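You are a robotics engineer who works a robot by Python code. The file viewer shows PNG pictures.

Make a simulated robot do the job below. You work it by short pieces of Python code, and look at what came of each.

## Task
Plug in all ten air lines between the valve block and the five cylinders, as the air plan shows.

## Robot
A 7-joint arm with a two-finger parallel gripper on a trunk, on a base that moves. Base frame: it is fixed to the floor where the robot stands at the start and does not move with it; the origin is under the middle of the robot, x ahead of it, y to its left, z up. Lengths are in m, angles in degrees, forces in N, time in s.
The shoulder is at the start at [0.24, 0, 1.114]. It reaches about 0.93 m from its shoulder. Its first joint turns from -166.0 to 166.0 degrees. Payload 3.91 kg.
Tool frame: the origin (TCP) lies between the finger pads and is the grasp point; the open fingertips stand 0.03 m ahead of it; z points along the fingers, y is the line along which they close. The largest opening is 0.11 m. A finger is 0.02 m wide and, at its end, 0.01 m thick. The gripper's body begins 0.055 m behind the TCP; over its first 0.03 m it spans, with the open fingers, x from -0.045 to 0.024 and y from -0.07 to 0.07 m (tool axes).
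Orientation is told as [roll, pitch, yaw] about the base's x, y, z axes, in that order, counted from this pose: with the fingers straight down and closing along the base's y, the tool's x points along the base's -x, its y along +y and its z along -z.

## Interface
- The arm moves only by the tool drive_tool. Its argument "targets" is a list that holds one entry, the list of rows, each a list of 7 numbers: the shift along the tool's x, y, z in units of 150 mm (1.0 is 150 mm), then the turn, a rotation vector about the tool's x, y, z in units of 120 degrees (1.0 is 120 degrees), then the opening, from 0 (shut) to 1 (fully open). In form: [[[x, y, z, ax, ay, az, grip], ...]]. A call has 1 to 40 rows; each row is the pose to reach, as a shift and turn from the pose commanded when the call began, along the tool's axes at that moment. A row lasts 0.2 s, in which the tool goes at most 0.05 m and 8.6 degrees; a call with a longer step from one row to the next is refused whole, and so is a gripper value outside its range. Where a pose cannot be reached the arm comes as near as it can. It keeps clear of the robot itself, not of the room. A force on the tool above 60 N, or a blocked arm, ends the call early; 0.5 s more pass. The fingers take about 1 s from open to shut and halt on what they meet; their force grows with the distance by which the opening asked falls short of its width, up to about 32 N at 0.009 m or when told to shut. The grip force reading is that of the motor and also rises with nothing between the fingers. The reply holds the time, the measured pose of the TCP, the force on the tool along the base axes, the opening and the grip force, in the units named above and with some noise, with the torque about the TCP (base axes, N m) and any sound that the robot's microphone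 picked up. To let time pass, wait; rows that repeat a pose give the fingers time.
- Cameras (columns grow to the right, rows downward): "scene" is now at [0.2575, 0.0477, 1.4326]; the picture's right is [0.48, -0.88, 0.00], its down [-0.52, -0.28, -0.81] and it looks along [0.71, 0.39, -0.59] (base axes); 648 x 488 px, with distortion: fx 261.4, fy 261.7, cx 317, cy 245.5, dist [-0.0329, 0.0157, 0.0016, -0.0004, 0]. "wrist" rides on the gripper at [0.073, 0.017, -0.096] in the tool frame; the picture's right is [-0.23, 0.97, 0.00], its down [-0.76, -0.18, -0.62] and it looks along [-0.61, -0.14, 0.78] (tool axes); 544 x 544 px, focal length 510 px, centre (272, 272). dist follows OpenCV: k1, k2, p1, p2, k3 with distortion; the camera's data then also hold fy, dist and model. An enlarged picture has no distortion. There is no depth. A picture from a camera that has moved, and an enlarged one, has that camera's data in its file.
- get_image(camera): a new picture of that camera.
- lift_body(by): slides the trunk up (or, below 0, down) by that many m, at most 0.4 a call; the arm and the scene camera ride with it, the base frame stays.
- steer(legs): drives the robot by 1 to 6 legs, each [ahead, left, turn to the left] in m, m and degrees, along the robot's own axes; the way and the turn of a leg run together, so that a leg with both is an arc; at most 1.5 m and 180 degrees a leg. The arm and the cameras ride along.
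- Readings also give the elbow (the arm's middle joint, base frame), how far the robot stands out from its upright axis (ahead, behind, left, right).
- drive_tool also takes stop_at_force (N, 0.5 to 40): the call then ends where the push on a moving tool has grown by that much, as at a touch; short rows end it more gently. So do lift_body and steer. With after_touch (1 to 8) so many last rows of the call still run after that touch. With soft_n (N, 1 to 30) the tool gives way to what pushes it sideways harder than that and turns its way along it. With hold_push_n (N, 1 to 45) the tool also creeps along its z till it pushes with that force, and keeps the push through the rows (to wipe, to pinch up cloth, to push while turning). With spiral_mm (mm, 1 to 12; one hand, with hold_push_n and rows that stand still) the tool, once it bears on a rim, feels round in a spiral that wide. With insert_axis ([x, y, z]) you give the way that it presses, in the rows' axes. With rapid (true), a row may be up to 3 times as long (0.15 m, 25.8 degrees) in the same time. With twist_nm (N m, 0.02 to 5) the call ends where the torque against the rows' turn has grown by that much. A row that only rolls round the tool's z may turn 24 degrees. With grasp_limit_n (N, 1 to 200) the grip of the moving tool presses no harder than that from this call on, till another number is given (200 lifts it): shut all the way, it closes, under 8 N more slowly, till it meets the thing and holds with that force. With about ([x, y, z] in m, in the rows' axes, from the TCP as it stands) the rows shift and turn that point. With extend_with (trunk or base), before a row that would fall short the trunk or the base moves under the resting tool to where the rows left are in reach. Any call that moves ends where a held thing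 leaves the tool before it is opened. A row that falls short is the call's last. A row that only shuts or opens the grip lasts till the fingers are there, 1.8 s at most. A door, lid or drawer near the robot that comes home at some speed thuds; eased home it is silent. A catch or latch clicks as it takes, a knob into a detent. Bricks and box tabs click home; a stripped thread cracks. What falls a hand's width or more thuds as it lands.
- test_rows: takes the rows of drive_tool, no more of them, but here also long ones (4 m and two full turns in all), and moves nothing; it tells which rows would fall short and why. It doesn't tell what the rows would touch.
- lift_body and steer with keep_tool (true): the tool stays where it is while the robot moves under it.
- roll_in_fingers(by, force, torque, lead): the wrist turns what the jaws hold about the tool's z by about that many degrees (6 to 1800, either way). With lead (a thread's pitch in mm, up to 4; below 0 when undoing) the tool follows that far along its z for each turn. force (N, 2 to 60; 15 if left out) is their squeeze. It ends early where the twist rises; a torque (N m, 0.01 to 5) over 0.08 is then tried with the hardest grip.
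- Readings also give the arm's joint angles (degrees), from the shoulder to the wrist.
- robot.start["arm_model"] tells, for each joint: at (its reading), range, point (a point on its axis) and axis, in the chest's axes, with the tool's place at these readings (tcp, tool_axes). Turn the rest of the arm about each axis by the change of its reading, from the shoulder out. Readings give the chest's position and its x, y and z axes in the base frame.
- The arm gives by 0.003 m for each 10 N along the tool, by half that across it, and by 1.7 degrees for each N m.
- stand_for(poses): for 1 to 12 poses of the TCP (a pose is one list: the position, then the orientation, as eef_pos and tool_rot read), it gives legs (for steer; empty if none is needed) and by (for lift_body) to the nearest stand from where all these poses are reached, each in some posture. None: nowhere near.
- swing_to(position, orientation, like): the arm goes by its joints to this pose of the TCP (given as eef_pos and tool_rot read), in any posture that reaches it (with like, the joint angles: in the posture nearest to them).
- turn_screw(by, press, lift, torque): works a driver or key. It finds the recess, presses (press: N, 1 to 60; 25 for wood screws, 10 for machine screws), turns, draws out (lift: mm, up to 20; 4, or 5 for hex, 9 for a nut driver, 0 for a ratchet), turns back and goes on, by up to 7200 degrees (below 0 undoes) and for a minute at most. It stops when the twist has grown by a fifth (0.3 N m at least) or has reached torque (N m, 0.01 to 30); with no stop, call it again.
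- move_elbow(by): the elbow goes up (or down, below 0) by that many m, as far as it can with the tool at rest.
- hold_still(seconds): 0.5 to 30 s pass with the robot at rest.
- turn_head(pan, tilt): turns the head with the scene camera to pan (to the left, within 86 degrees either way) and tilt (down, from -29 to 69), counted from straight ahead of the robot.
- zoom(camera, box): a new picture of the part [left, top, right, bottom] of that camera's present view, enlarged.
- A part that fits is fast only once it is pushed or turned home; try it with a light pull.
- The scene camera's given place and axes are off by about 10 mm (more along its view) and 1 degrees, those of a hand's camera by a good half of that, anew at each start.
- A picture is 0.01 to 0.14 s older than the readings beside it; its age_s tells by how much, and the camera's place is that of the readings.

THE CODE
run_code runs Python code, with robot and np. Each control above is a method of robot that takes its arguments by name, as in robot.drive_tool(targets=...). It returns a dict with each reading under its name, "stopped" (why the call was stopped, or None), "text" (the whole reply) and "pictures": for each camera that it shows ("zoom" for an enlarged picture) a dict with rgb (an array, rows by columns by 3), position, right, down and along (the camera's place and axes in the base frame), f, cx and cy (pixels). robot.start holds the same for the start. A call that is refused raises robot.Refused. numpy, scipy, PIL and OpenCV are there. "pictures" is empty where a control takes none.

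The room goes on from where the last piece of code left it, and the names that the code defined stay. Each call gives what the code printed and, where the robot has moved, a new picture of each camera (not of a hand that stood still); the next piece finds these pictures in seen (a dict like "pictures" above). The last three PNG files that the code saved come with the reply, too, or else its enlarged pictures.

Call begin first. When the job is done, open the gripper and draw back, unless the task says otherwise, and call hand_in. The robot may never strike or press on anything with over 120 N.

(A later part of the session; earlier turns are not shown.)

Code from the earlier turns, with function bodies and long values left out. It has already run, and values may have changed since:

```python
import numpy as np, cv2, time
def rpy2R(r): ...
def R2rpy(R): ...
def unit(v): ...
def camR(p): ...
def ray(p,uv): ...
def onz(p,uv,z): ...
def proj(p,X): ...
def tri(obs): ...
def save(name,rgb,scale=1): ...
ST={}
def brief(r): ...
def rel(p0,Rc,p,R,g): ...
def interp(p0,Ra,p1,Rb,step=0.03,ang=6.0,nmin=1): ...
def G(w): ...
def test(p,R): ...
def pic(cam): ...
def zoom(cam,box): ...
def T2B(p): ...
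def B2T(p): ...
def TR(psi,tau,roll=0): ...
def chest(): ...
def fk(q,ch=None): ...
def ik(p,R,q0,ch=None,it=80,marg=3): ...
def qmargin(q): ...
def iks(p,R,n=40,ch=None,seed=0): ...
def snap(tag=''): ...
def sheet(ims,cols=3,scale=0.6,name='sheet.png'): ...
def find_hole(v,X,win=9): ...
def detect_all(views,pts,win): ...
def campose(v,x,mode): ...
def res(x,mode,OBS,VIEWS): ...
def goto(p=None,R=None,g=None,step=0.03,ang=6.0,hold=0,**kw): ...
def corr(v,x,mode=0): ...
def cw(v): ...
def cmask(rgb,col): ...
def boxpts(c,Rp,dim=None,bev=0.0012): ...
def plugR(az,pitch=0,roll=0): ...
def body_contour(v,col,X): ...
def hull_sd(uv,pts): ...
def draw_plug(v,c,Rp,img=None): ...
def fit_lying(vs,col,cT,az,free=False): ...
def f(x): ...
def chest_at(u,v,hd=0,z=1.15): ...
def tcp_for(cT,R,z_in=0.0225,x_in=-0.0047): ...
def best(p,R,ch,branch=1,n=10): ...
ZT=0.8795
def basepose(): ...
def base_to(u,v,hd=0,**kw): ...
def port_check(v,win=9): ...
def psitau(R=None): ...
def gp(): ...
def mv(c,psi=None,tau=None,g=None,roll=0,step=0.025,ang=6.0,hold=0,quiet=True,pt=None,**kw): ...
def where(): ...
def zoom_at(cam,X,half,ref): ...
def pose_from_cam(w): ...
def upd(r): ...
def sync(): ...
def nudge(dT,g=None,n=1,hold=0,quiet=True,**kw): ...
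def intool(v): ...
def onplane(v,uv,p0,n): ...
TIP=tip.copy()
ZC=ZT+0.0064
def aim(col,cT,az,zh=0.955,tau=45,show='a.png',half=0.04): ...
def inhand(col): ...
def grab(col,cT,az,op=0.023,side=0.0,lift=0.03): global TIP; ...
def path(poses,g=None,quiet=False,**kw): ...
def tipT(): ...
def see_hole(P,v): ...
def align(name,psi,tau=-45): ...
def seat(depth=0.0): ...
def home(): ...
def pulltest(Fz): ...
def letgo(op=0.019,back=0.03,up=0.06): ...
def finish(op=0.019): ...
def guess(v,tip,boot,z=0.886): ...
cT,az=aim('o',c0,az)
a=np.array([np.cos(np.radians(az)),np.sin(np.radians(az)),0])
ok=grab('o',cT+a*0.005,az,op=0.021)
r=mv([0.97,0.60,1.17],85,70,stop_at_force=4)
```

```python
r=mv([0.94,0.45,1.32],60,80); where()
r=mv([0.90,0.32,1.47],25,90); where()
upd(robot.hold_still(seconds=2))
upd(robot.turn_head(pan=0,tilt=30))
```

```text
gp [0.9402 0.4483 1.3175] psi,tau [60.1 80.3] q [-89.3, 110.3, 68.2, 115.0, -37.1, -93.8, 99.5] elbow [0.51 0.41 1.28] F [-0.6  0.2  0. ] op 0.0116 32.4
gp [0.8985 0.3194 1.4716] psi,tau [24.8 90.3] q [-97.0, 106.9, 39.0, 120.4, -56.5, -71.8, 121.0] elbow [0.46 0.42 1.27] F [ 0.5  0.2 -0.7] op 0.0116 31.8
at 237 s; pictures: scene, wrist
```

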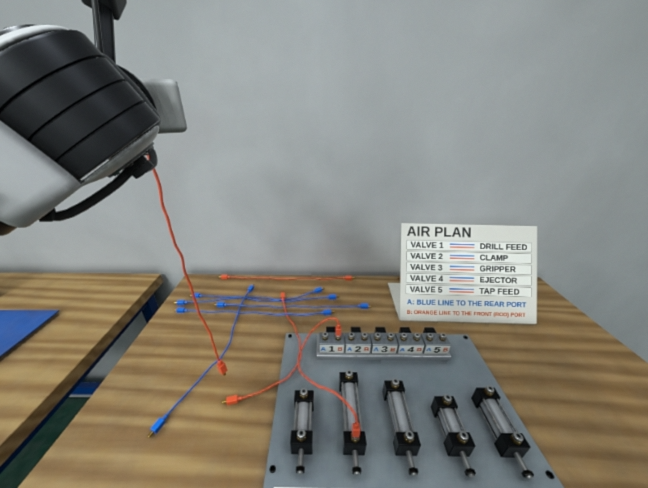

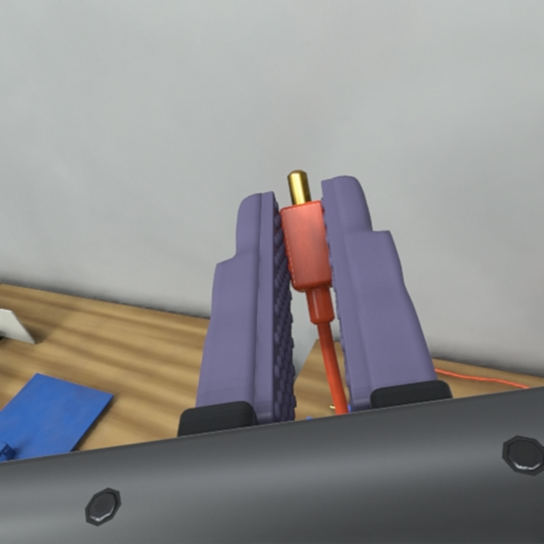

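```python
r=mv([0.90,0.22,1.54],20,90); where()
r=base_to(0.20,-0.55); where()
r=mv([0.83,-0.69,1.45],25,90); where()
upd(robot.hold_still(seconds=3))
```

```text
gp [0.8985 0.2199 1.5414] psi,tau [20.  89.7] q [-72.1, 109.7, 27.9, 113.1, -52.9, -93.5, 129.2] elbow [0.59 0.39 1.29] F [ 0.1  0.2 -0.2] op 0.0115 32.5
base [ 0.19  -0.548 -1.883] None
gp [ 0.8599 -0.4281  1.5402] psi,tau [18.1 89.6] q [-72.1, 109.6, 28.0, 113.1, -52.9, -93.3, 129.3] elbow [ 0.56 -0.25  1.29] F [ 0.  -0.3 -0.2] op 0.0115 32.1
!! short by 0.0921 m 2.7 deg [-53.2, 124.0, 41.3, 121.4, -49.3, -114.8, 105.2]
gp [ 0.8398 -0.6037  1.4776] psi,tau [22.4 89.8] q [-53.2, 124.0, 41.3, 121.4, -49.3, -114.8, 105.2] elbow [ 0.62 -0.35  1.36] F [-0.5 -0.8  0.6] op 0.0115 31.7
at 254 s; pictures: scene, wrist
```

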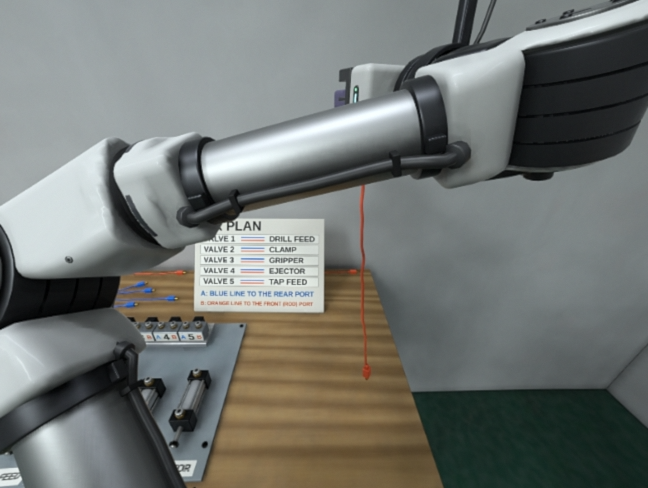

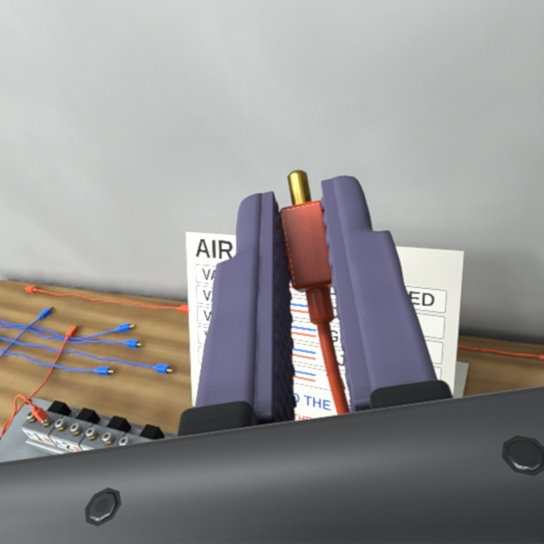

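```python
r=mv([0.83,-0.68,1.42],-15,85); where()
def lay(p0,p1,psi0,psi1,tau0=85,zend=0.91,tau1=45,n=5,Lh=0.47):
    "p0: hand's place at touchdown, p1: end place (u,v)"
    p0=np.array(p0,float);p1=np.array(p1,float); z0=ZT+Lh
    mv([p0[0],p0[1],z0+0.02],psi0,tau0); upd(robot.hold_still(seconds=1.5))
    mv([p0[0],p0[1],z0-0.015],psi0,tau0,step=0.012)
    for i in range(1,n+1):
        s=i/n; q=p0+(p1-p0)*(1-(1-s)**1.25)
        r=mv([q[0],q[1],z0-0.015+(zend-z0+0.015)*s],psi0+(psi1-psi0)*s,tau0+(tau1-tau0)*min(1,s*1.3))
        if r['stopped'] or ST['err'][0]>0.03: where(); return False
    return True
def putdown(op=0.03):
    c=gp(); sync(); r=mv([c[0],c[1],0.8895],step=0.004,stop_at_force=3)
    nudge([0,0,0],g=G(op),hold=1); nudge([0,0,0.10],n=4)
ok=lay([0.81,-0.73],[1.01,-0.42],-10,45); where()
if ok: putdown(); mv([0.93,-0.50,1.12],20,35,g=1.0)
upd(robot.turn_head(pan=0,tilt=42))
```

```text
gp [ 0.8293 -0.6795  1.42  ] psi,tau [-15.   85.1] q [-49.3, 103.8, 32.8, 132.8, -58.0, -93.5, 115.8] elbow [ 0.67 -0.32  1.26] F [ 0.2  0.1 -0.5] op 0.0115 32.4
gp [ 1.0083 -0.42    0.9106] psi,tau [45.1 45. ] q [-60.0, 84.1, 96.5, 110.1, -37.7, -92.4, 81.7] elbow [ 0.65 -0.27  1.11] F [ 0.2 -1.3 -0.6] op 0.0115 31.9
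at 279 s; pictures: scene, wrist
```

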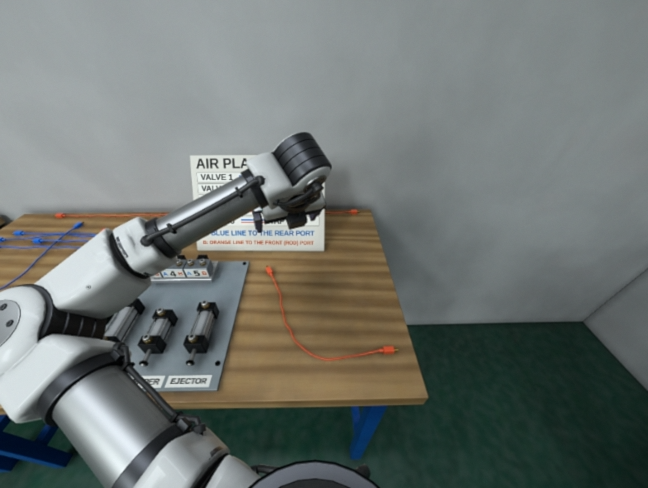

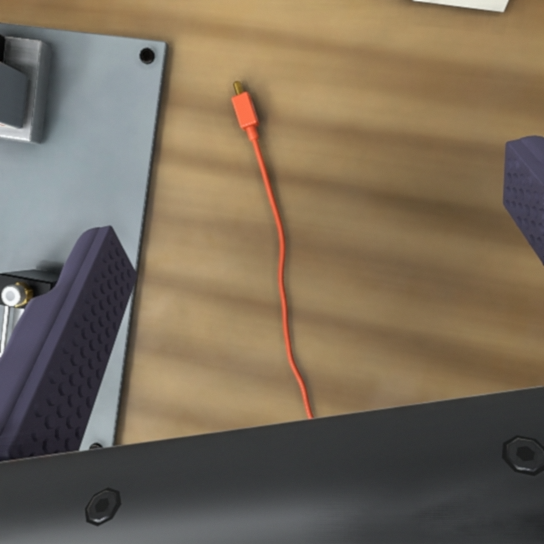

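```python
mv([0.85,-0.50,1.16],10,35)
r=base_to(0.25,0.15)
mv([1.16,0.20,1.08],0,42,g=G(0.08)); where(); v=sync(); save('a.png',v['rgb'],1.4)
```

```text
base [0.25  0.153 0.224] None
gp [1.1603 0.1992 1.0813] psi,tau [-0.1 41.9] q [-52.2, 90.6, 75.1, 96.7, -63.3, -74.2, 135.1] elbow [0.74 0.42 1.16] F [-0.1  0.8 -0.4] op 0.0798 0.0
at 289 s; pictures: scene, wrist, a.png
```

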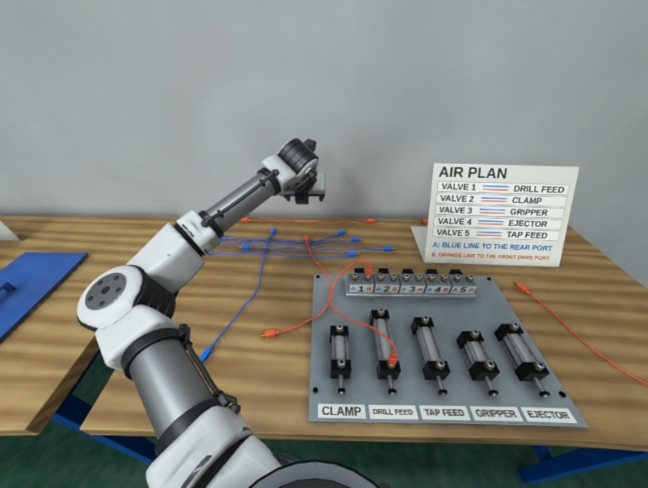

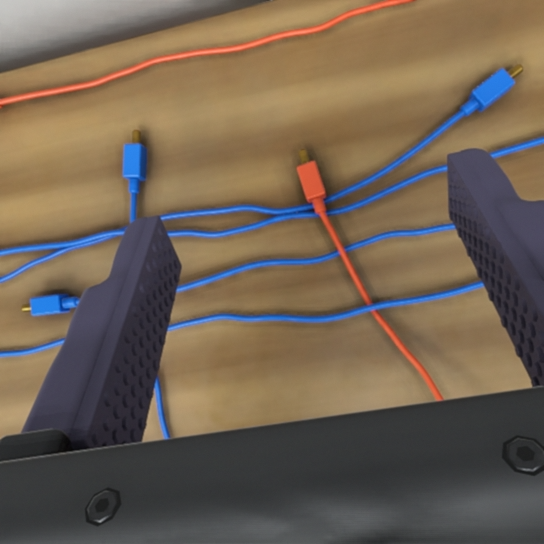

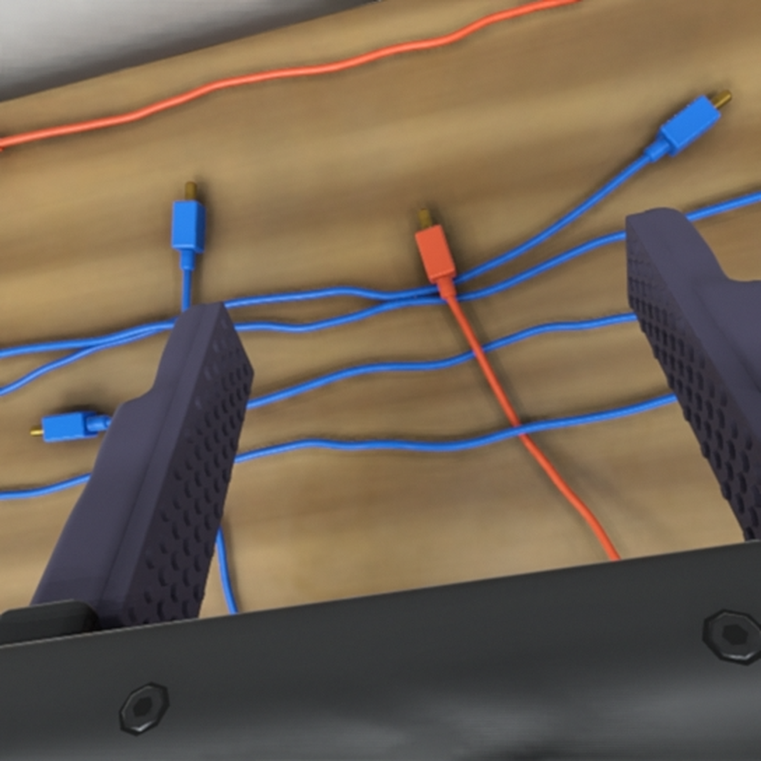

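```python
VA=v
mv([1.17,0.33,1.02],10,42,g=1.0); v=sync(); VB=v
z=zoom_at('wrist',T2B([1.185,0.325,0.883]),0.065,v)
```

```text
at 291 s; pictures: scene, wrist, 327_zoom.png
```

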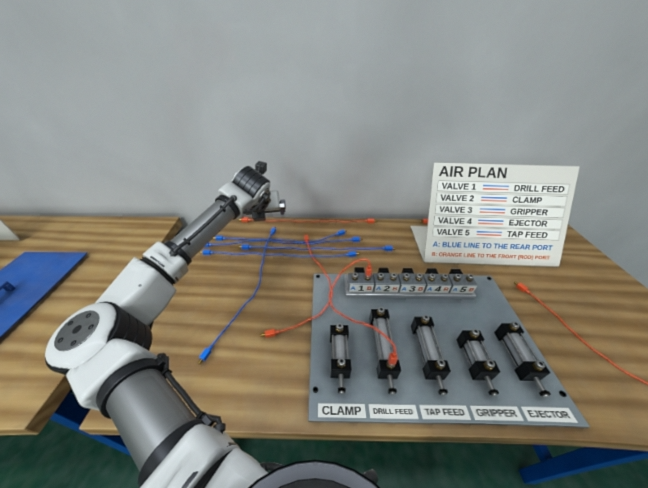

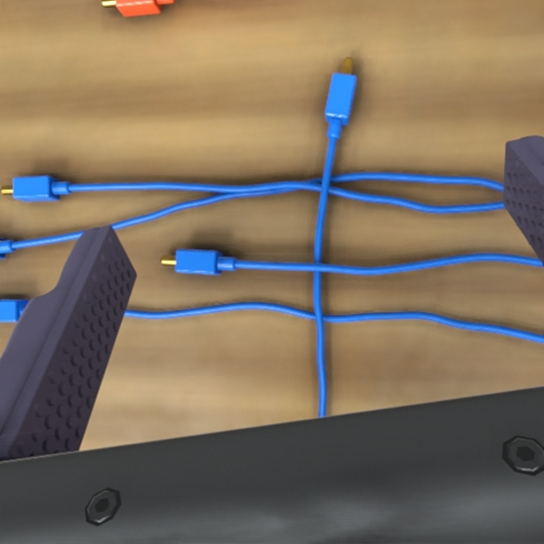

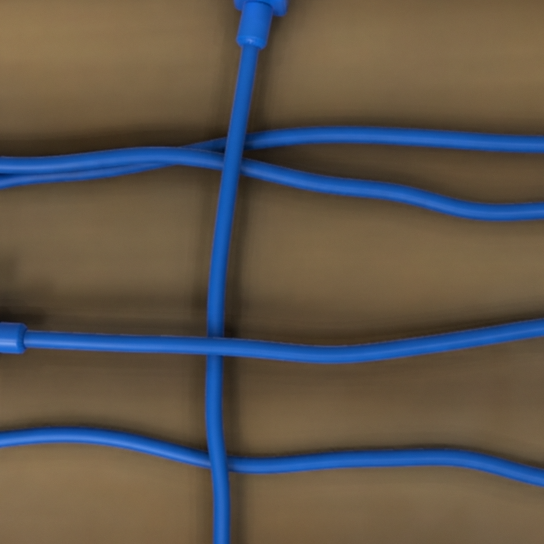

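```python
c0,az=guess(VA,(302,151),(322,213),0.888)
mv([c0[0],c0[1],1.0],az,45)
cT,az=aim('o',c0,az); where()
```

```text
guess [1.218  0.2039 0.888 ] 7.4 len 0.044
plug [1.2193 0.2042 0.8859] az 6.4 fit 0.50 mm
gp [1.2186 0.2022 0.9563] psi,tau [ 7.2 44.9] q [-45.7, 80.9, 84.2, 86.8, -45.9, -65.5, 126.6] elbow [0.76 0.38 1.1 ] F [ 1.   0.2 -0.2] op 0.045 0.1
at 295 s; pictures: scene, wrist, a.png
```

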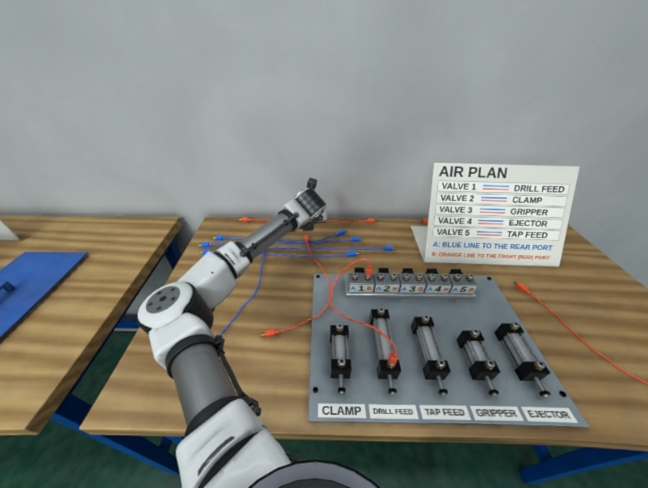

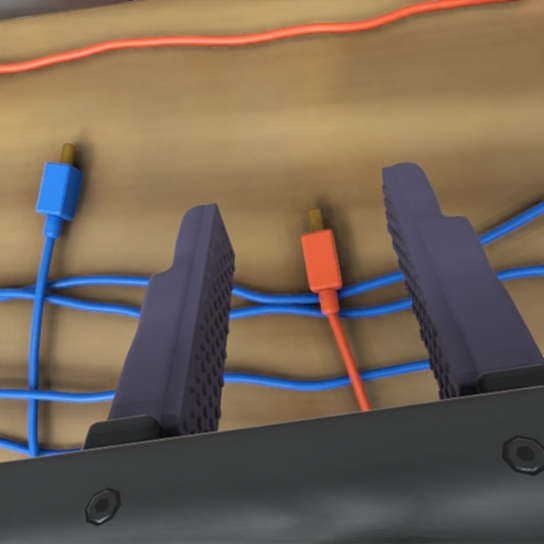

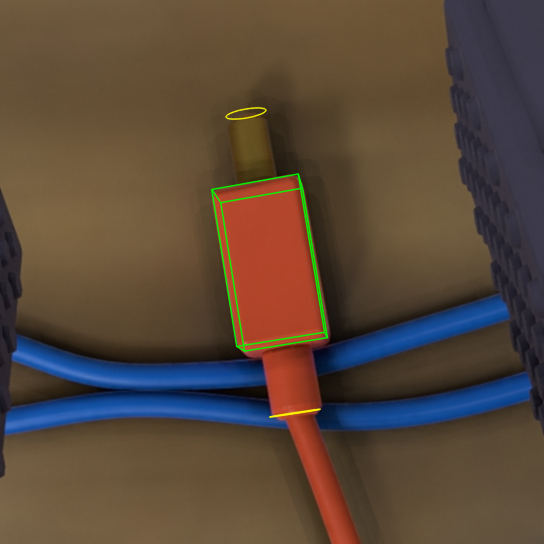

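```python
a=np.array([np.cos(np.radians(az)),np.sin(np.radians(az)),0])
ok=grab('o',cT+a*0.003,az,op=0.021); where()
if ok:
    r=mv([1.22,0.12,0.97],0,50,stop_at_force=4); print(r['stopped'])
    r=mv([1.20,0.0,1.08],-10,60,stop_at_force=4); print(r['stopped']); where()
    z=zoom('scene',[240,200,440,350])
```

```text
touch at [1.2214 0.2056 0.8872] True
opening 0.012 32.2
in hand: front 10.3 mm, y -1.5, width 11.8, tip px [233. 130.]
gp [1.2215 0.2045 0.9185] psi,tau [ 6.2 45.3] q [-46.2, 78.0, 86.9, 85.7, -43.0, -61.6, 126.5] elbow [0.76 0.39 1.08] F [ 0.5 -0.  -0.7] op 0.012 32.2
None
None
gp [1.1994 0.0006 1.0771] psi,tau [-9.7 60.3] q [-34.4, 85.4, 80.0, 97.1, -37.0, -64.1, 120.3] elbow [0.81 0.33 1.13] F [ 0.   0.5 -0.5] op 0.012 32.0
at 313 s; pictures: scene, wrist, a.png
```

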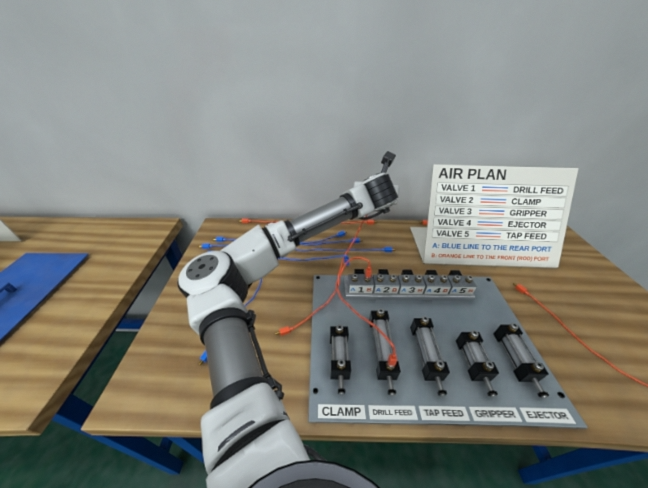

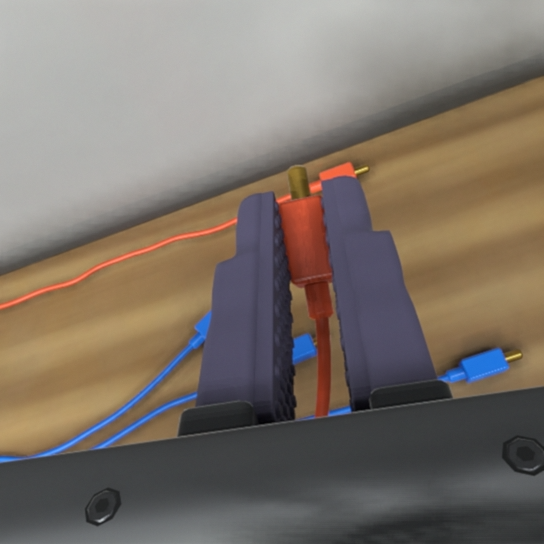

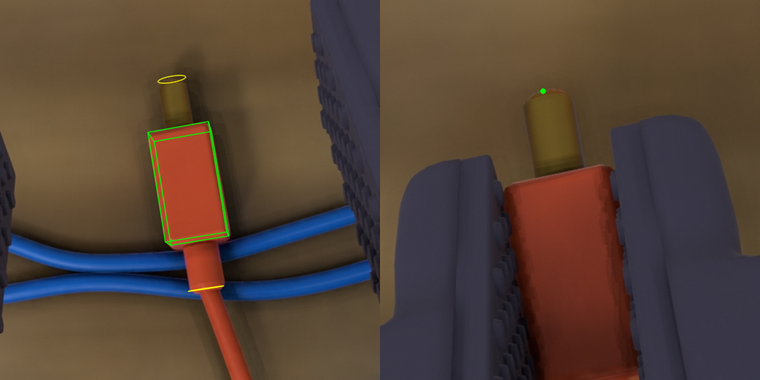

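```python
z=zoom('scene',[270,210,420,322])
r=mv([1.17,-0.02,1.18],-10,70,stop_at_force=4); print(r['stopped']); where()
z=zoom('scene',[270,210,420,322])
```

```text
None
gp [ 1.1693 -0.0195  1.1814] psi,tau [-10.   69.9] q [-34.4, 90.4, 74.1, 103.7, -33.7, -68.4, 116.5] elbow [0.8  0.33 1.17] F [-0.1  0.2  0. ] op 0.012 31.5
at 319 s; pictures: scene, wrist, 351_zoom.png, 353_zoom.png
```

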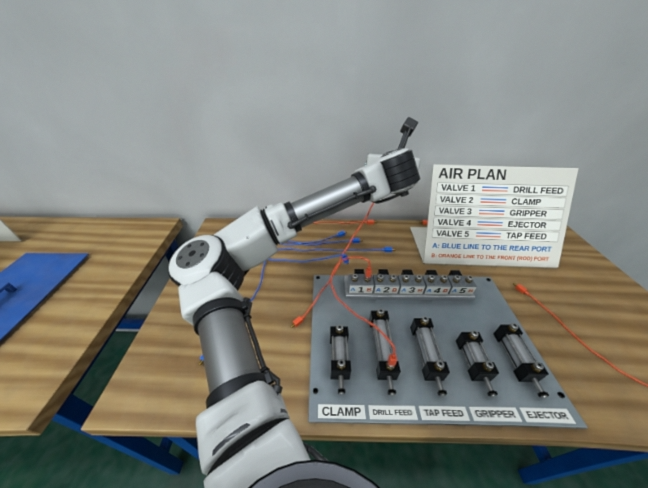

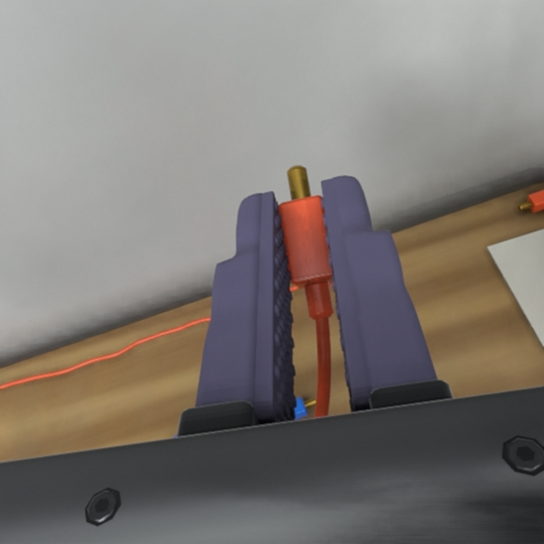

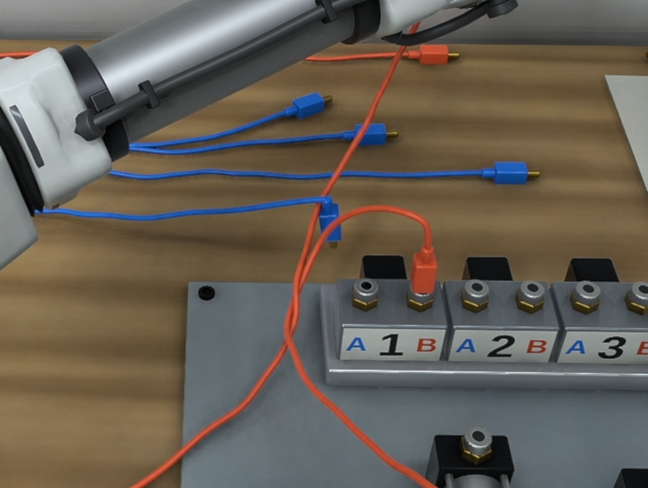

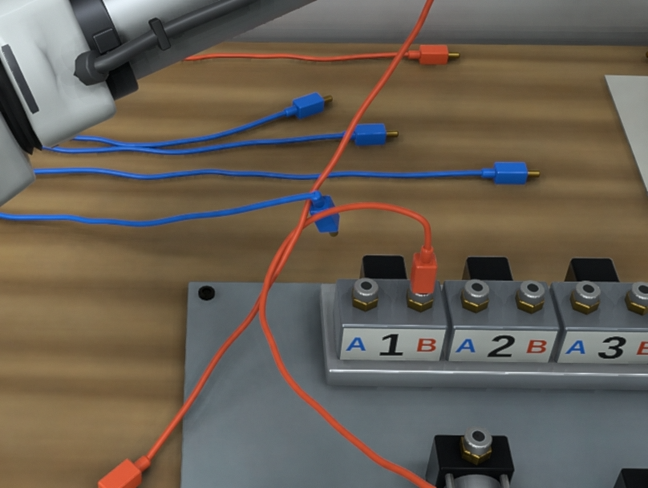

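```python
r=mv([1.12,-0.02,1.29],-10,80,stop_at_force=4); print(r['stopped']); where()
z=zoom('scene',[270,200,420,312])
r=mv([1.09,0.0,1.38],-5,88,stop_at_force=4); print(r['stopped']); where()
z=zoom('scene',[270,200,420,312])
```

```text
None
gp [ 1.1197 -0.0191  1.2884] psi,tau [-10.5  80. ] q [-36.7, 96.0, 66.5, 111.2, -32.2, -73.0, 114.3] elbow [0.79 0.34 1.2 ] F [ 0.3  0.2 -0.7] op 0.012 31.9
None
gp [ 1.0899 -0.0035  1.3816] psi,tau [-4.8 88.2] q [-37.1, 103.3, 60.9, 111.5, -30.8, -78.9, 111.6] elbow [0.78 0.34 1.25] F [-0.9  0.  -0.9] op 0.012 32.2
at 328 s; pictures: scene, wrist, 356_zoom.png, 358_zoom.png
```

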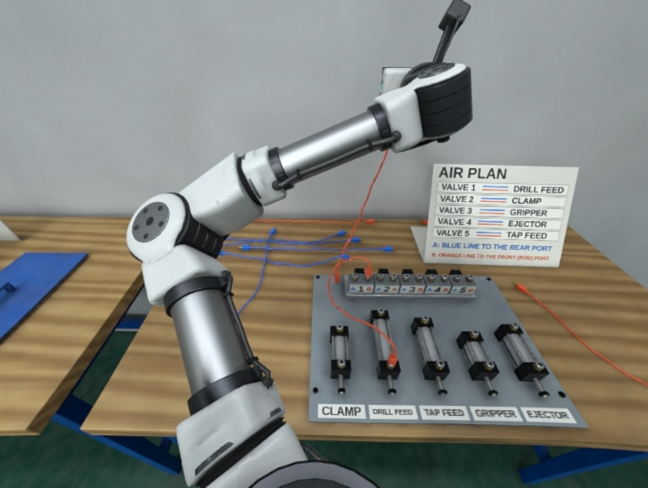

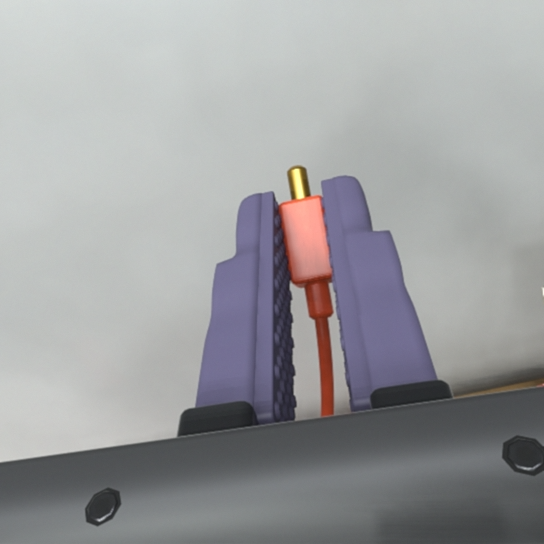

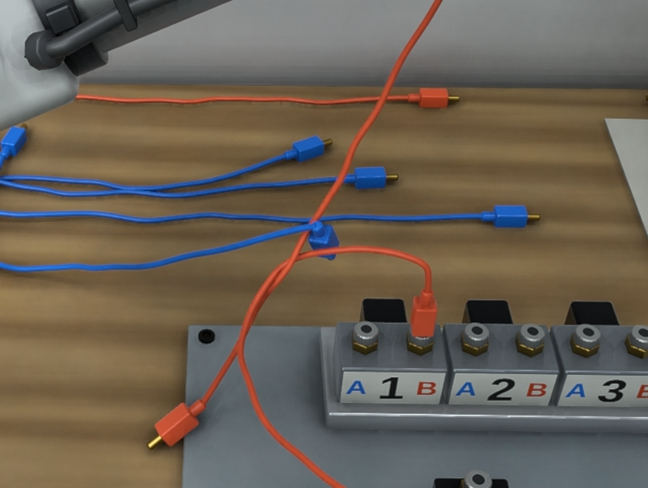

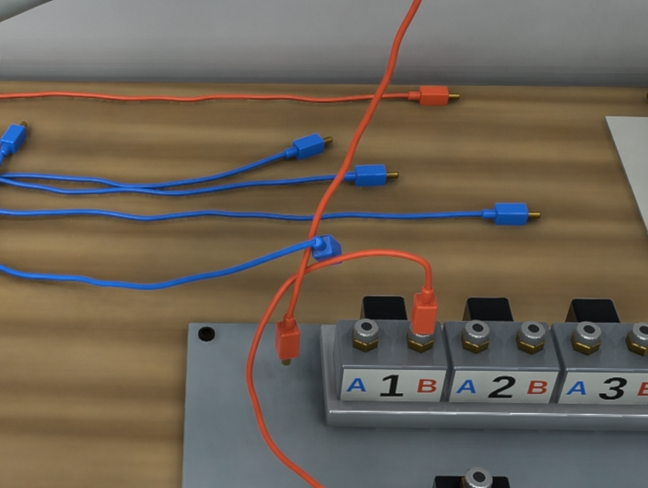

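```python
r=mv([1.07,-0.01,1.47],-5,90,stop_at_force=4); print(r['stopped']); where()
z=zoom('scene',[270,200,420,312])
r=mv([1.03,0.0,1.55],-5,90,stop_at_force=4); print(r['stopped']); where()
upd(robot.hold_still(seconds=1.5))
z=zoom('scene',[240,180,420,315])
```

```text
None
gp [ 1.0704 -0.0056  1.4706] psi,tau [-4.9 89.5] q [-34.8, 110.7, 53.9, 104.0, -37.8, -80.2, 117.3] elbow [0.78 0.32 1.29] F [-0.6  0.4 -0.4] op 0.012 32.1
None
gp [ 1.0312 -0.0032  1.5476] psi,tau [-5.  90.4] q [-28.0, 111.8, 42.6, 98.4, -37.4, -88.2, 128.1] elbow [0.79 0.29 1.31] F [-0.1 -0.5  0.3] op 0.012 31.8
at 340 s; pictures: scene, wrist, 361_zoom.png, 364_zoom.png
```

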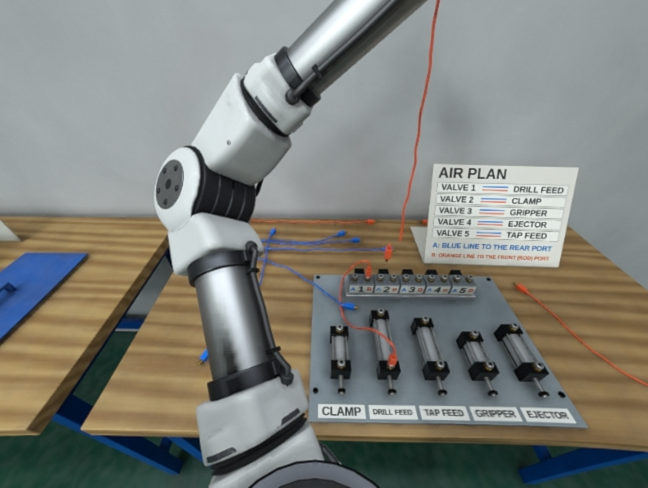

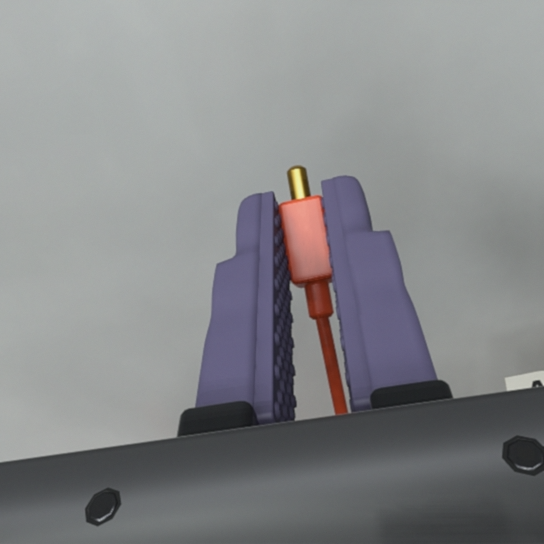

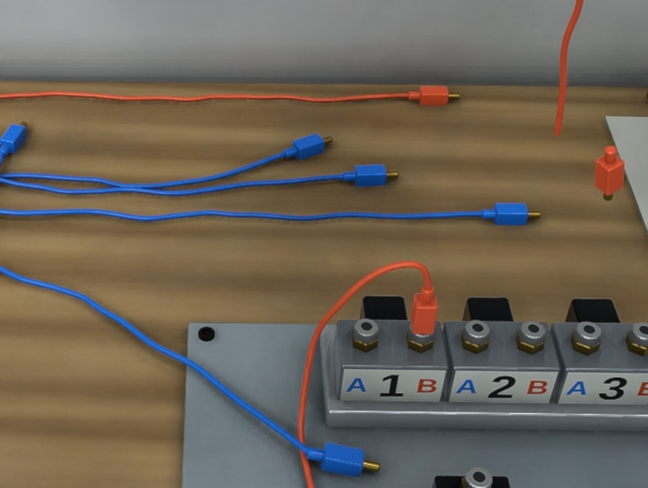

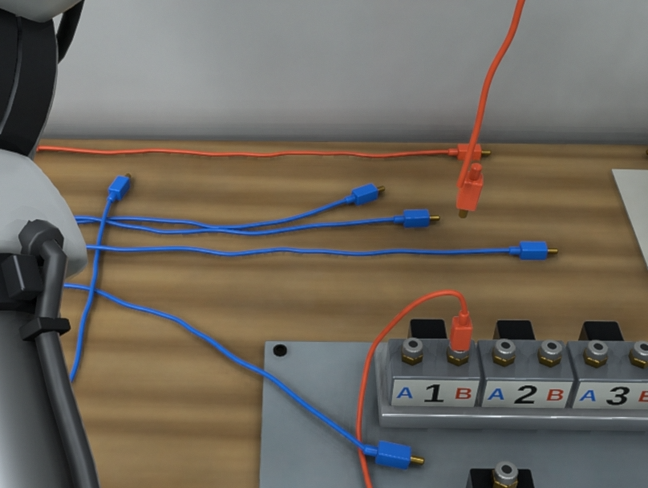

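```python
r=mv([0.90,0.10,1.55],-5,90,step=0.012); where()
upd(robot.hold_still(seconds=8))
sc=pic('scene'); z=zoom_at('scene',T2B([0.87,0.10,1.1]),0.09,sc)
```

```text
gp [0.8986 0.1004 1.5509] psi,tau [-5.  90.1] q [-41.6, 108.7, 22.8, 116.0, -50.7, -102.2, 131.4] elbow [0.74 0.36 1.3 ] F [-0.1  0.1 -0.2] op 0.012 31.6
at 356 s; pictures: scene, wrist, 369_zoom.png
```

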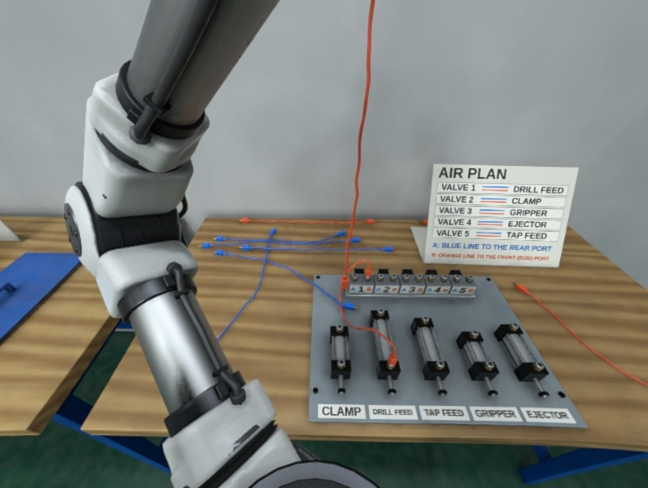

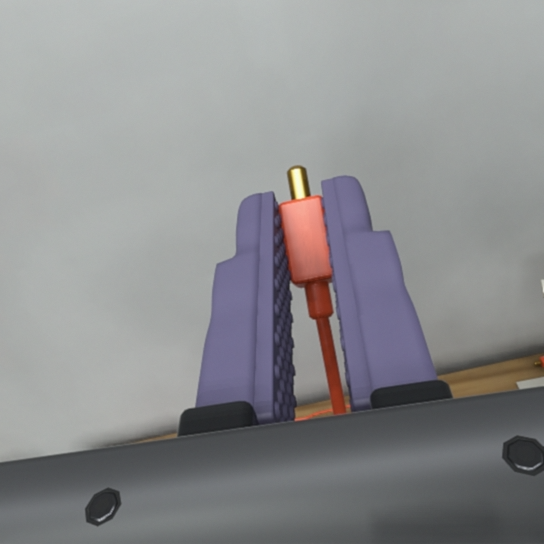

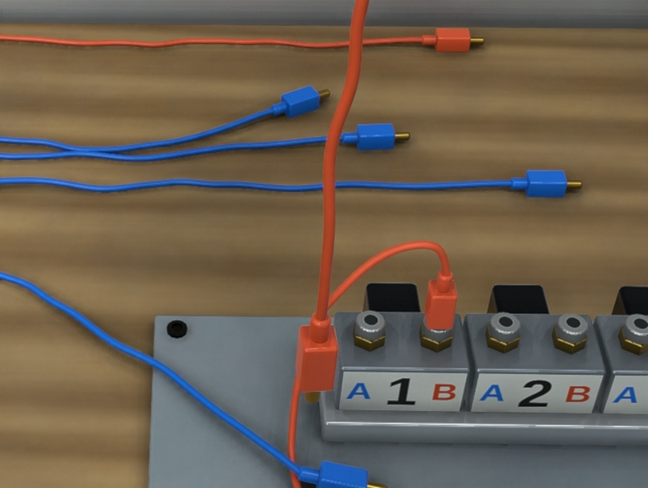

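```python
r=base_to(0.10,-0.45); where()
r=mv([0.76,-0.46,1.48],-25,88,step=0.012); where()
upd(robot.hold_still(seconds=6))
ok=lay([0.76,-0.46],[0.99,-0.70],-35,-45); where()
if ok: putdown(); mv([0.88,-0.58,1.14],0,35,g=1.0)
v=sync()
```

```text
base [ 0.097 -0.444  0.046] None
gp [ 0.7469 -0.4993  1.5512] psi,tau [-5.  90.1] q [-41.6, 108.7, 22.8, 115.9, -50.7, -102.1, 131.4] elbow [ 0.59 -0.23  1.3 ] F [ 0.3 -0.5 -0.9] op 0.012 31.6
gp [ 0.7614 -0.4611  1.4786] psi,tau [-25.   88.1] q [-43.1, 87.5, 14.2, 122.5, -64.7, -91.2, 147.0] elbow [ 0.61 -0.2   1.17] F [-0.1 -0.2 -1.2] op 0.012 32.6
gp [ 0.99   -0.7017  0.9085] psi,tau [-45.1  44.9] q [-27.0, 62.5, 71.7, 88.6, -54.4, -61.0, 171.2] elbow [ 0.64 -0.33  0.99] F [ 0.6  0.6 -1.3] op 0.012 32.2
at 388 s; pictures: scene, wrist
```

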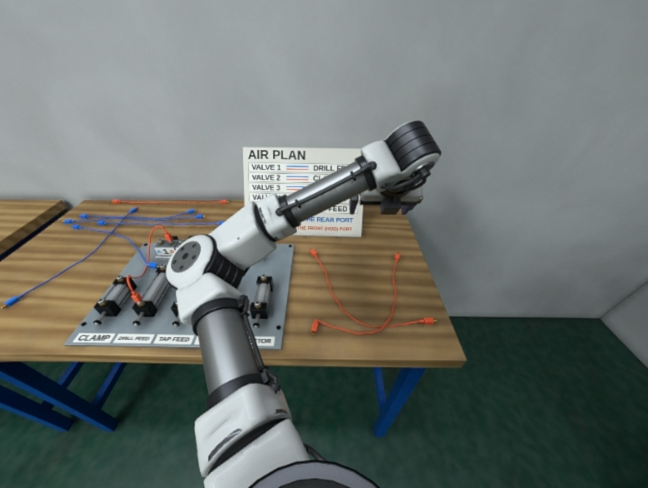

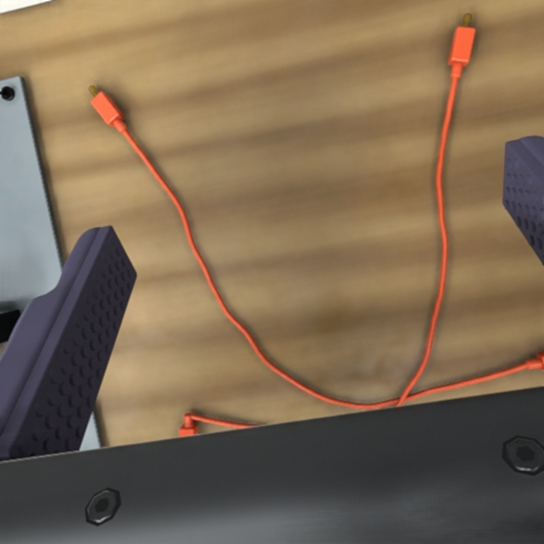

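```python
o3H=guess(v,(92,87),(124,130)); o0H=guess(v,(467,15),(455,77))
_mv=mv
def mv(*a,**k):
    r=_mv(*a,**k)
    if r['elbow'][2]<1.04: print('!! elbow low',B2T(r['elbow']).round(2),r['joint angles'])
    return r
mv([0.80,-0.45,1.18],60,10); where()
r=base_to(0.22,0.12)
mv([0.93,0.10,1.15],180,10); mv([0.94,0.09,1.08],262,42,g=G(0.08)); where(); v=sync(); save('a.png',v['rgb'],1.4)
```

```text
guess [ 1.0081 -0.4239  0.886 ] 26.0 len 0.043
guess [ 0.9918 -0.6972  0.886 ] -20.2 len 0.044
gp [ 0.8001 -0.4514  1.1815] psi,tau [59.8 10.5] q [-50.8, 111.2, 69.3, 101.8, -106.1, -109.1, 64.6] elbow [ 0.57 -0.21  1.31] F [ 0.9  0.4 -0.2] op 0.1095 0.0
base [0.22  0.118 0.052] None
gp [0.941  0.0916 1.0799] psi,tau [262.2  42.3] q [-63.8, 102.0, 87.3, 97.9, -141.2, -73.3, -111.0] elbow [0.65 0.42 1.24] F [ 0.1 -0.4  0.1] op 0.0796 0.1
at 404 s; pictures: scene, wrist, a.png
```

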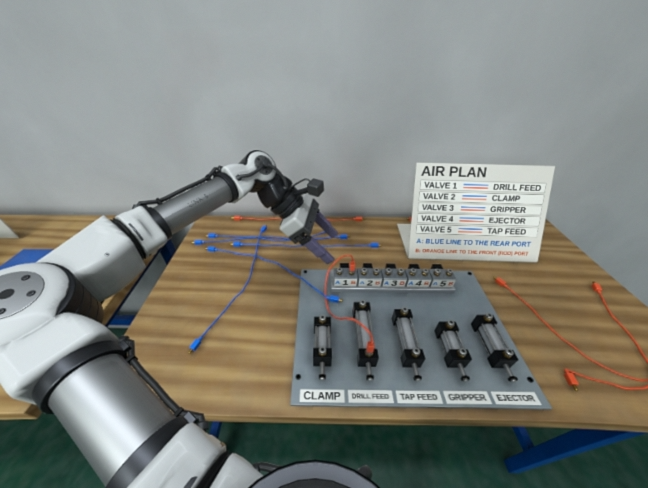

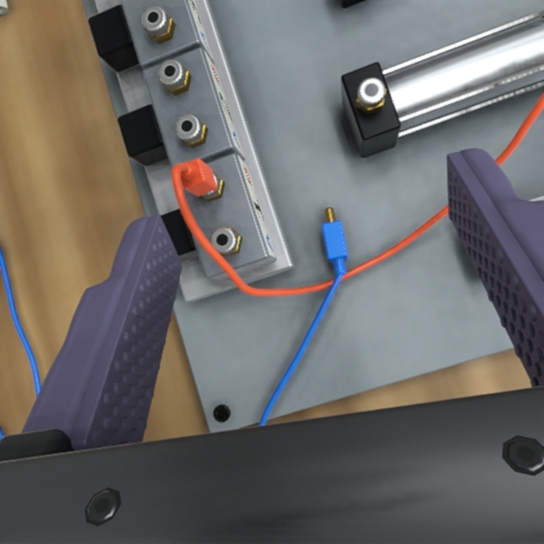

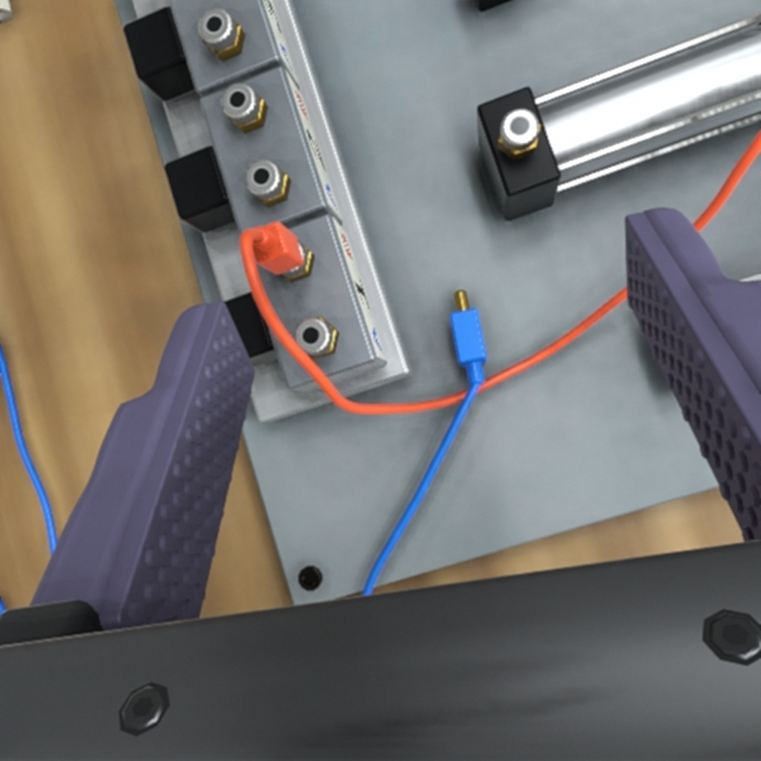

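```python
lib=r'''
def aim(col,cT,az,zh=0.955,tau=45,show='a.png',half=0.04,zs=0.0,op=0.045):
    mv([cT[0],cT[1],max(zh,min(gp()[2],1.0))],az,tau,g=G(op))
    mv([cT[0],cT[1],zh],az,tau,hold=1); v=sync()
    z=cw(zoom_at('wrist',T2B([cT[0],cT[1],ZC+zs]),half,v))
    c,Rp,az2,e=fit_lying([z],col,[cT[0],cT[1],ZC+zs],az); c2=B2T(c)
    print('plug',c2,'az %.1f fit %.2f mm'%(az2,e))
    ST['aimimg']=draw_plug(z,c,Rp)
    if show: save(show,ST['aimimg'])
    return c2,az2
def grab(col,cT,az,op=0.022,side=0.0,lift=0.03,zs=0.0,fwd=0.0,tol=0.0025):
    global TIP
    a=np.array([np.cos(np.radians(az)),np.sin(np.radians(az)),0]); s=np.array([-a[1],a[0],0])
    c=np.array(cT)+a*(fwd-0.0015)+s*side
    nudge([0,0,0],g=G(op)); sync()
    mv([c[0],c[1],0.912+zs],az,45,hold=2); sync()
    mv([c[0],c[1],0.897+zs],az,45,hold=1,step=0.008); v=sync(); ST['preimg']=v['rgb']
    r=mv([c[0],c[1],0.882+zs],az,45,step=0.0016,stop_at_force=3); sync(); zt=gp()[2]; print('touch at',gp(),bool(r['stopped']))
    if zt>0.888+tol+zs or not r['stopped']:
        print('!! odd touch height'); return False
    nudge([0,0,0.0005]); r=nudge([0,0,0],g=0.0,hold=2); print('opening',r['opening'],r['gripper_force'])
    if not 0.0110<r['opening']<0.0132: print('!! odd opening'); return False
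    sync(); r=nudge([0,0,lift],n=3); v=sync(); TIP=inhand(col); TIP[1]=0.5*(TIP[1]-0.0008)
    sheet([ST['aimimg'],ST['handimg']],cols=2,scale=0.7,name='a.png')
    return True
'''
open('lib8.py','w').write(lib); exec(lib)
c0,az=guess(v,(329,209),(341,276),0.893); az%=360
cT,az=aim('b',c0,az,zh=0.985,zs=0.007,op=0.035); where()
```

```text
guess [0.9342 0.0771 0.893 ] -98.0 len 0.044
plug [0.9346 0.0756 0.8929] az 261.5 fit 0.57 mm
gp [0.9345 0.0776 0.9839] psi,tau [262.   44.8] q [-63.6, 94.3, 94.9, 101.2, -135.8, -65.5, -107.5] elbow [0.65 0.42 1.18] F [-1.1 -0.2 -0.2] op 0.0352 0.1
at 406 s; pictures: scene, wrist, a.png
```

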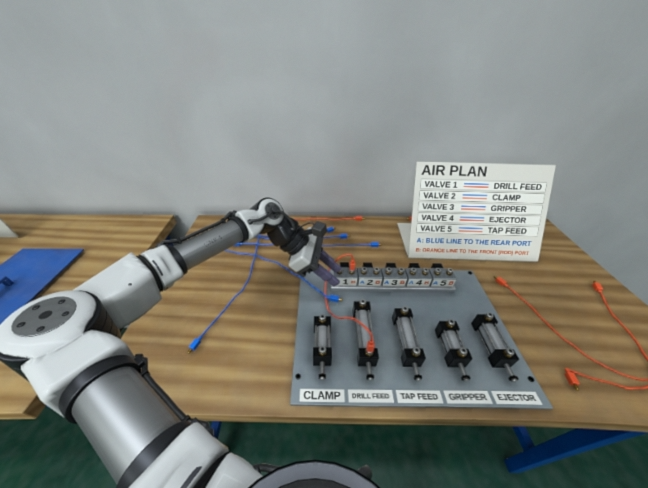

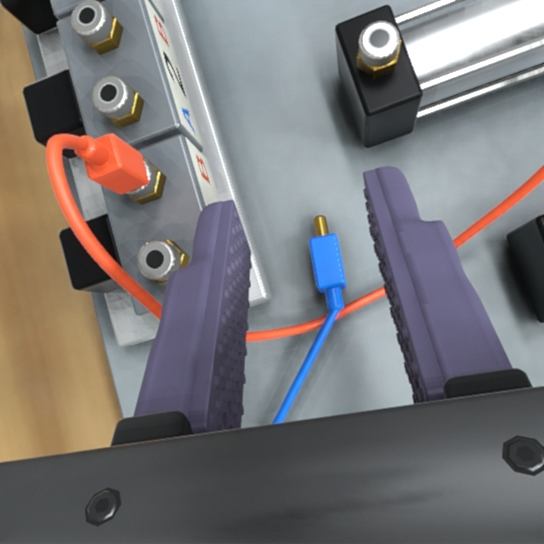

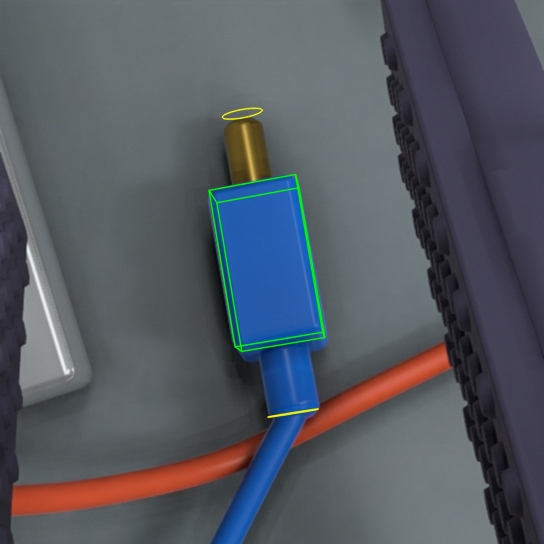

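```python
ok=grab('b',cT,az,op=0.021,zs=0.007,fwd=0.003,tol=0.006); where()
if ok:
    mv([0.95,0.12,0.99],262,45); mv([1.02,0.17,1.03],266,45); mv([1.10,0.11,0.96],270,45); mv([1.11,0.075,0.91],270,45); where()
    putdown(op=0.024); where()
    mv([1.16,0.0,1.06],270,42,g=G(0.08)); v=sync(); where()
```

```text
touch at [0.9341 0.0736 0.8963] True
opening 0.0118 32.1
in hand: front 10.3 mm, y -1.5, width 11.8, tip px [233. 130.]
gp [0.9333 0.0736 0.9256] psi,tau [261.2  44.9] q [-62.4, 90.8, 99.0, 100.3, -132.8, -63.4, -104.7] elbow [0.66 0.42 1.15] F [-0.9 -0.5 -0.1] op 0.0117 31.9
gp [1.1065 0.0764 0.9105] psi,tau [270.2  44.7] q [-39.3, 84.0, 95.0, 57.7, -132.2, -71.4, -98.3] elbow [0.76 0.32 1.12] F [ 0.7 -0.1  0.2] op 0.0117 31.6
gp [1.1081 0.0763 0.9901] psi,tau [270.2  44.7] q [-40.1, 90.0, 91.5, 59.6, -134.0, -75.4, -103.3] elbow [0.75 0.32 1.16] F [-0.2  0.3 -0.1] op 0.0236 0.0
gp [1.1583 0.0026 1.0614] psi,tau [270.1  42.4] q [-21.7, 95.3, 89.5, 37.5, -133.7, -82.9, -105.0] elbow [0.81 0.22 1.2 ] F [-0.2  0.3  0.2] op 0.0805 0.2
at 425 s; pictures: scene, wrist, a.png
```

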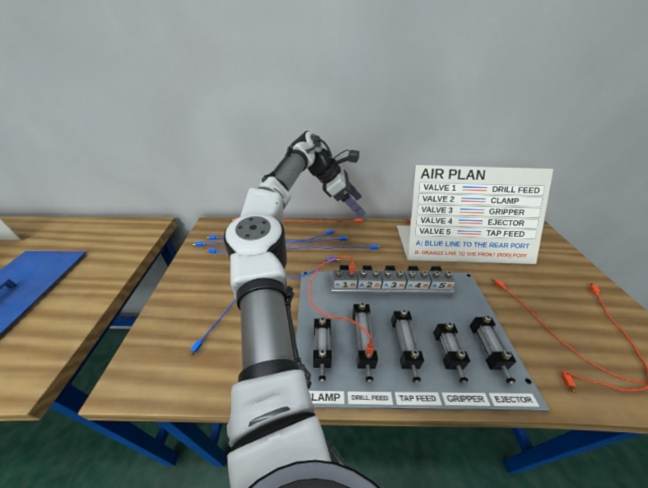

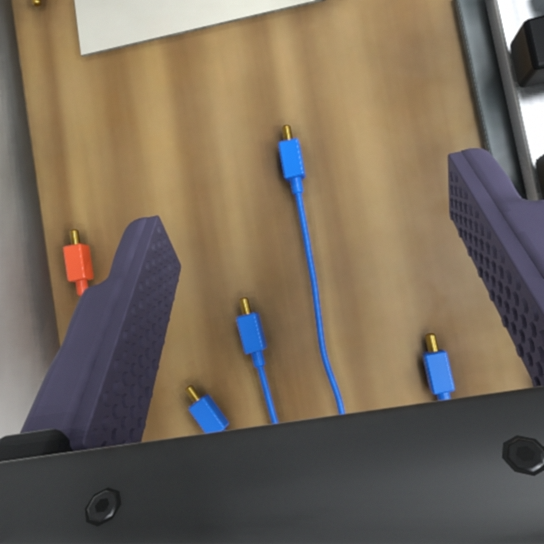

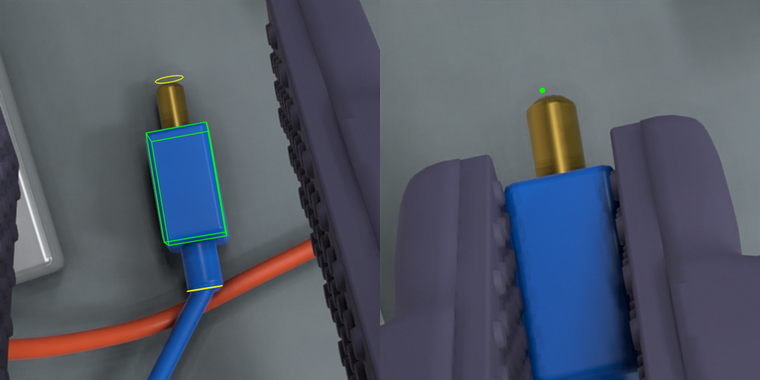

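```python
VC=v
c0,az=guess(v,(287,126),(298,191)); az%=360
print('o1R',guess(v,(74,231),(82,292)))
r=base_to(0.27,0.10,keep_tool=True)
cT,az=aim('b',c0,az); where()
ok=grab('b',cT,az); where()
```

```text
guess [ 1.1714 -0.0709  0.886 ] -90.4 len 0.043
guess [ 1.3272 -0.0322  0.886 ] -90.8 len 0.042
o1R (array([ 1.3272, -0.0322,  0.886 ]), np.float64(-90.78513090820013))
base [0.27  0.1   0.053] None
plug [ 1.1715 -0.0723  0.8859] az 270.1 fit 0.29 mm
gp [ 1.1707 -0.07    0.9528] psi,tau [269.5  45.1] q [-27.8, 85.0, 90.3, 57.3, -128.0, -67.8, -109.3] elbow [0.85 0.24 1.14] F [-0.3 -0.7 -0.2] op 0.0454 0.1
touch at [ 1.171  -0.0717  0.8885] True
opening 0.0117 32.1
in hand: front 14.0 mm, y -1.6, width 11.7, tip px [225.  87.]
gp [ 1.1731 -0.0694  0.9186] psi,tau [270.4  44.8] q [-27.6, 82.9, 91.3, 56.8, -126.9, -65.8, -108.5] elbow [0.84 0.24 1.12] F [ 0.7 -0.5 -1.4] op 0.0117 31.4
at 437 s; pictures: scene, wrist, a.png
```

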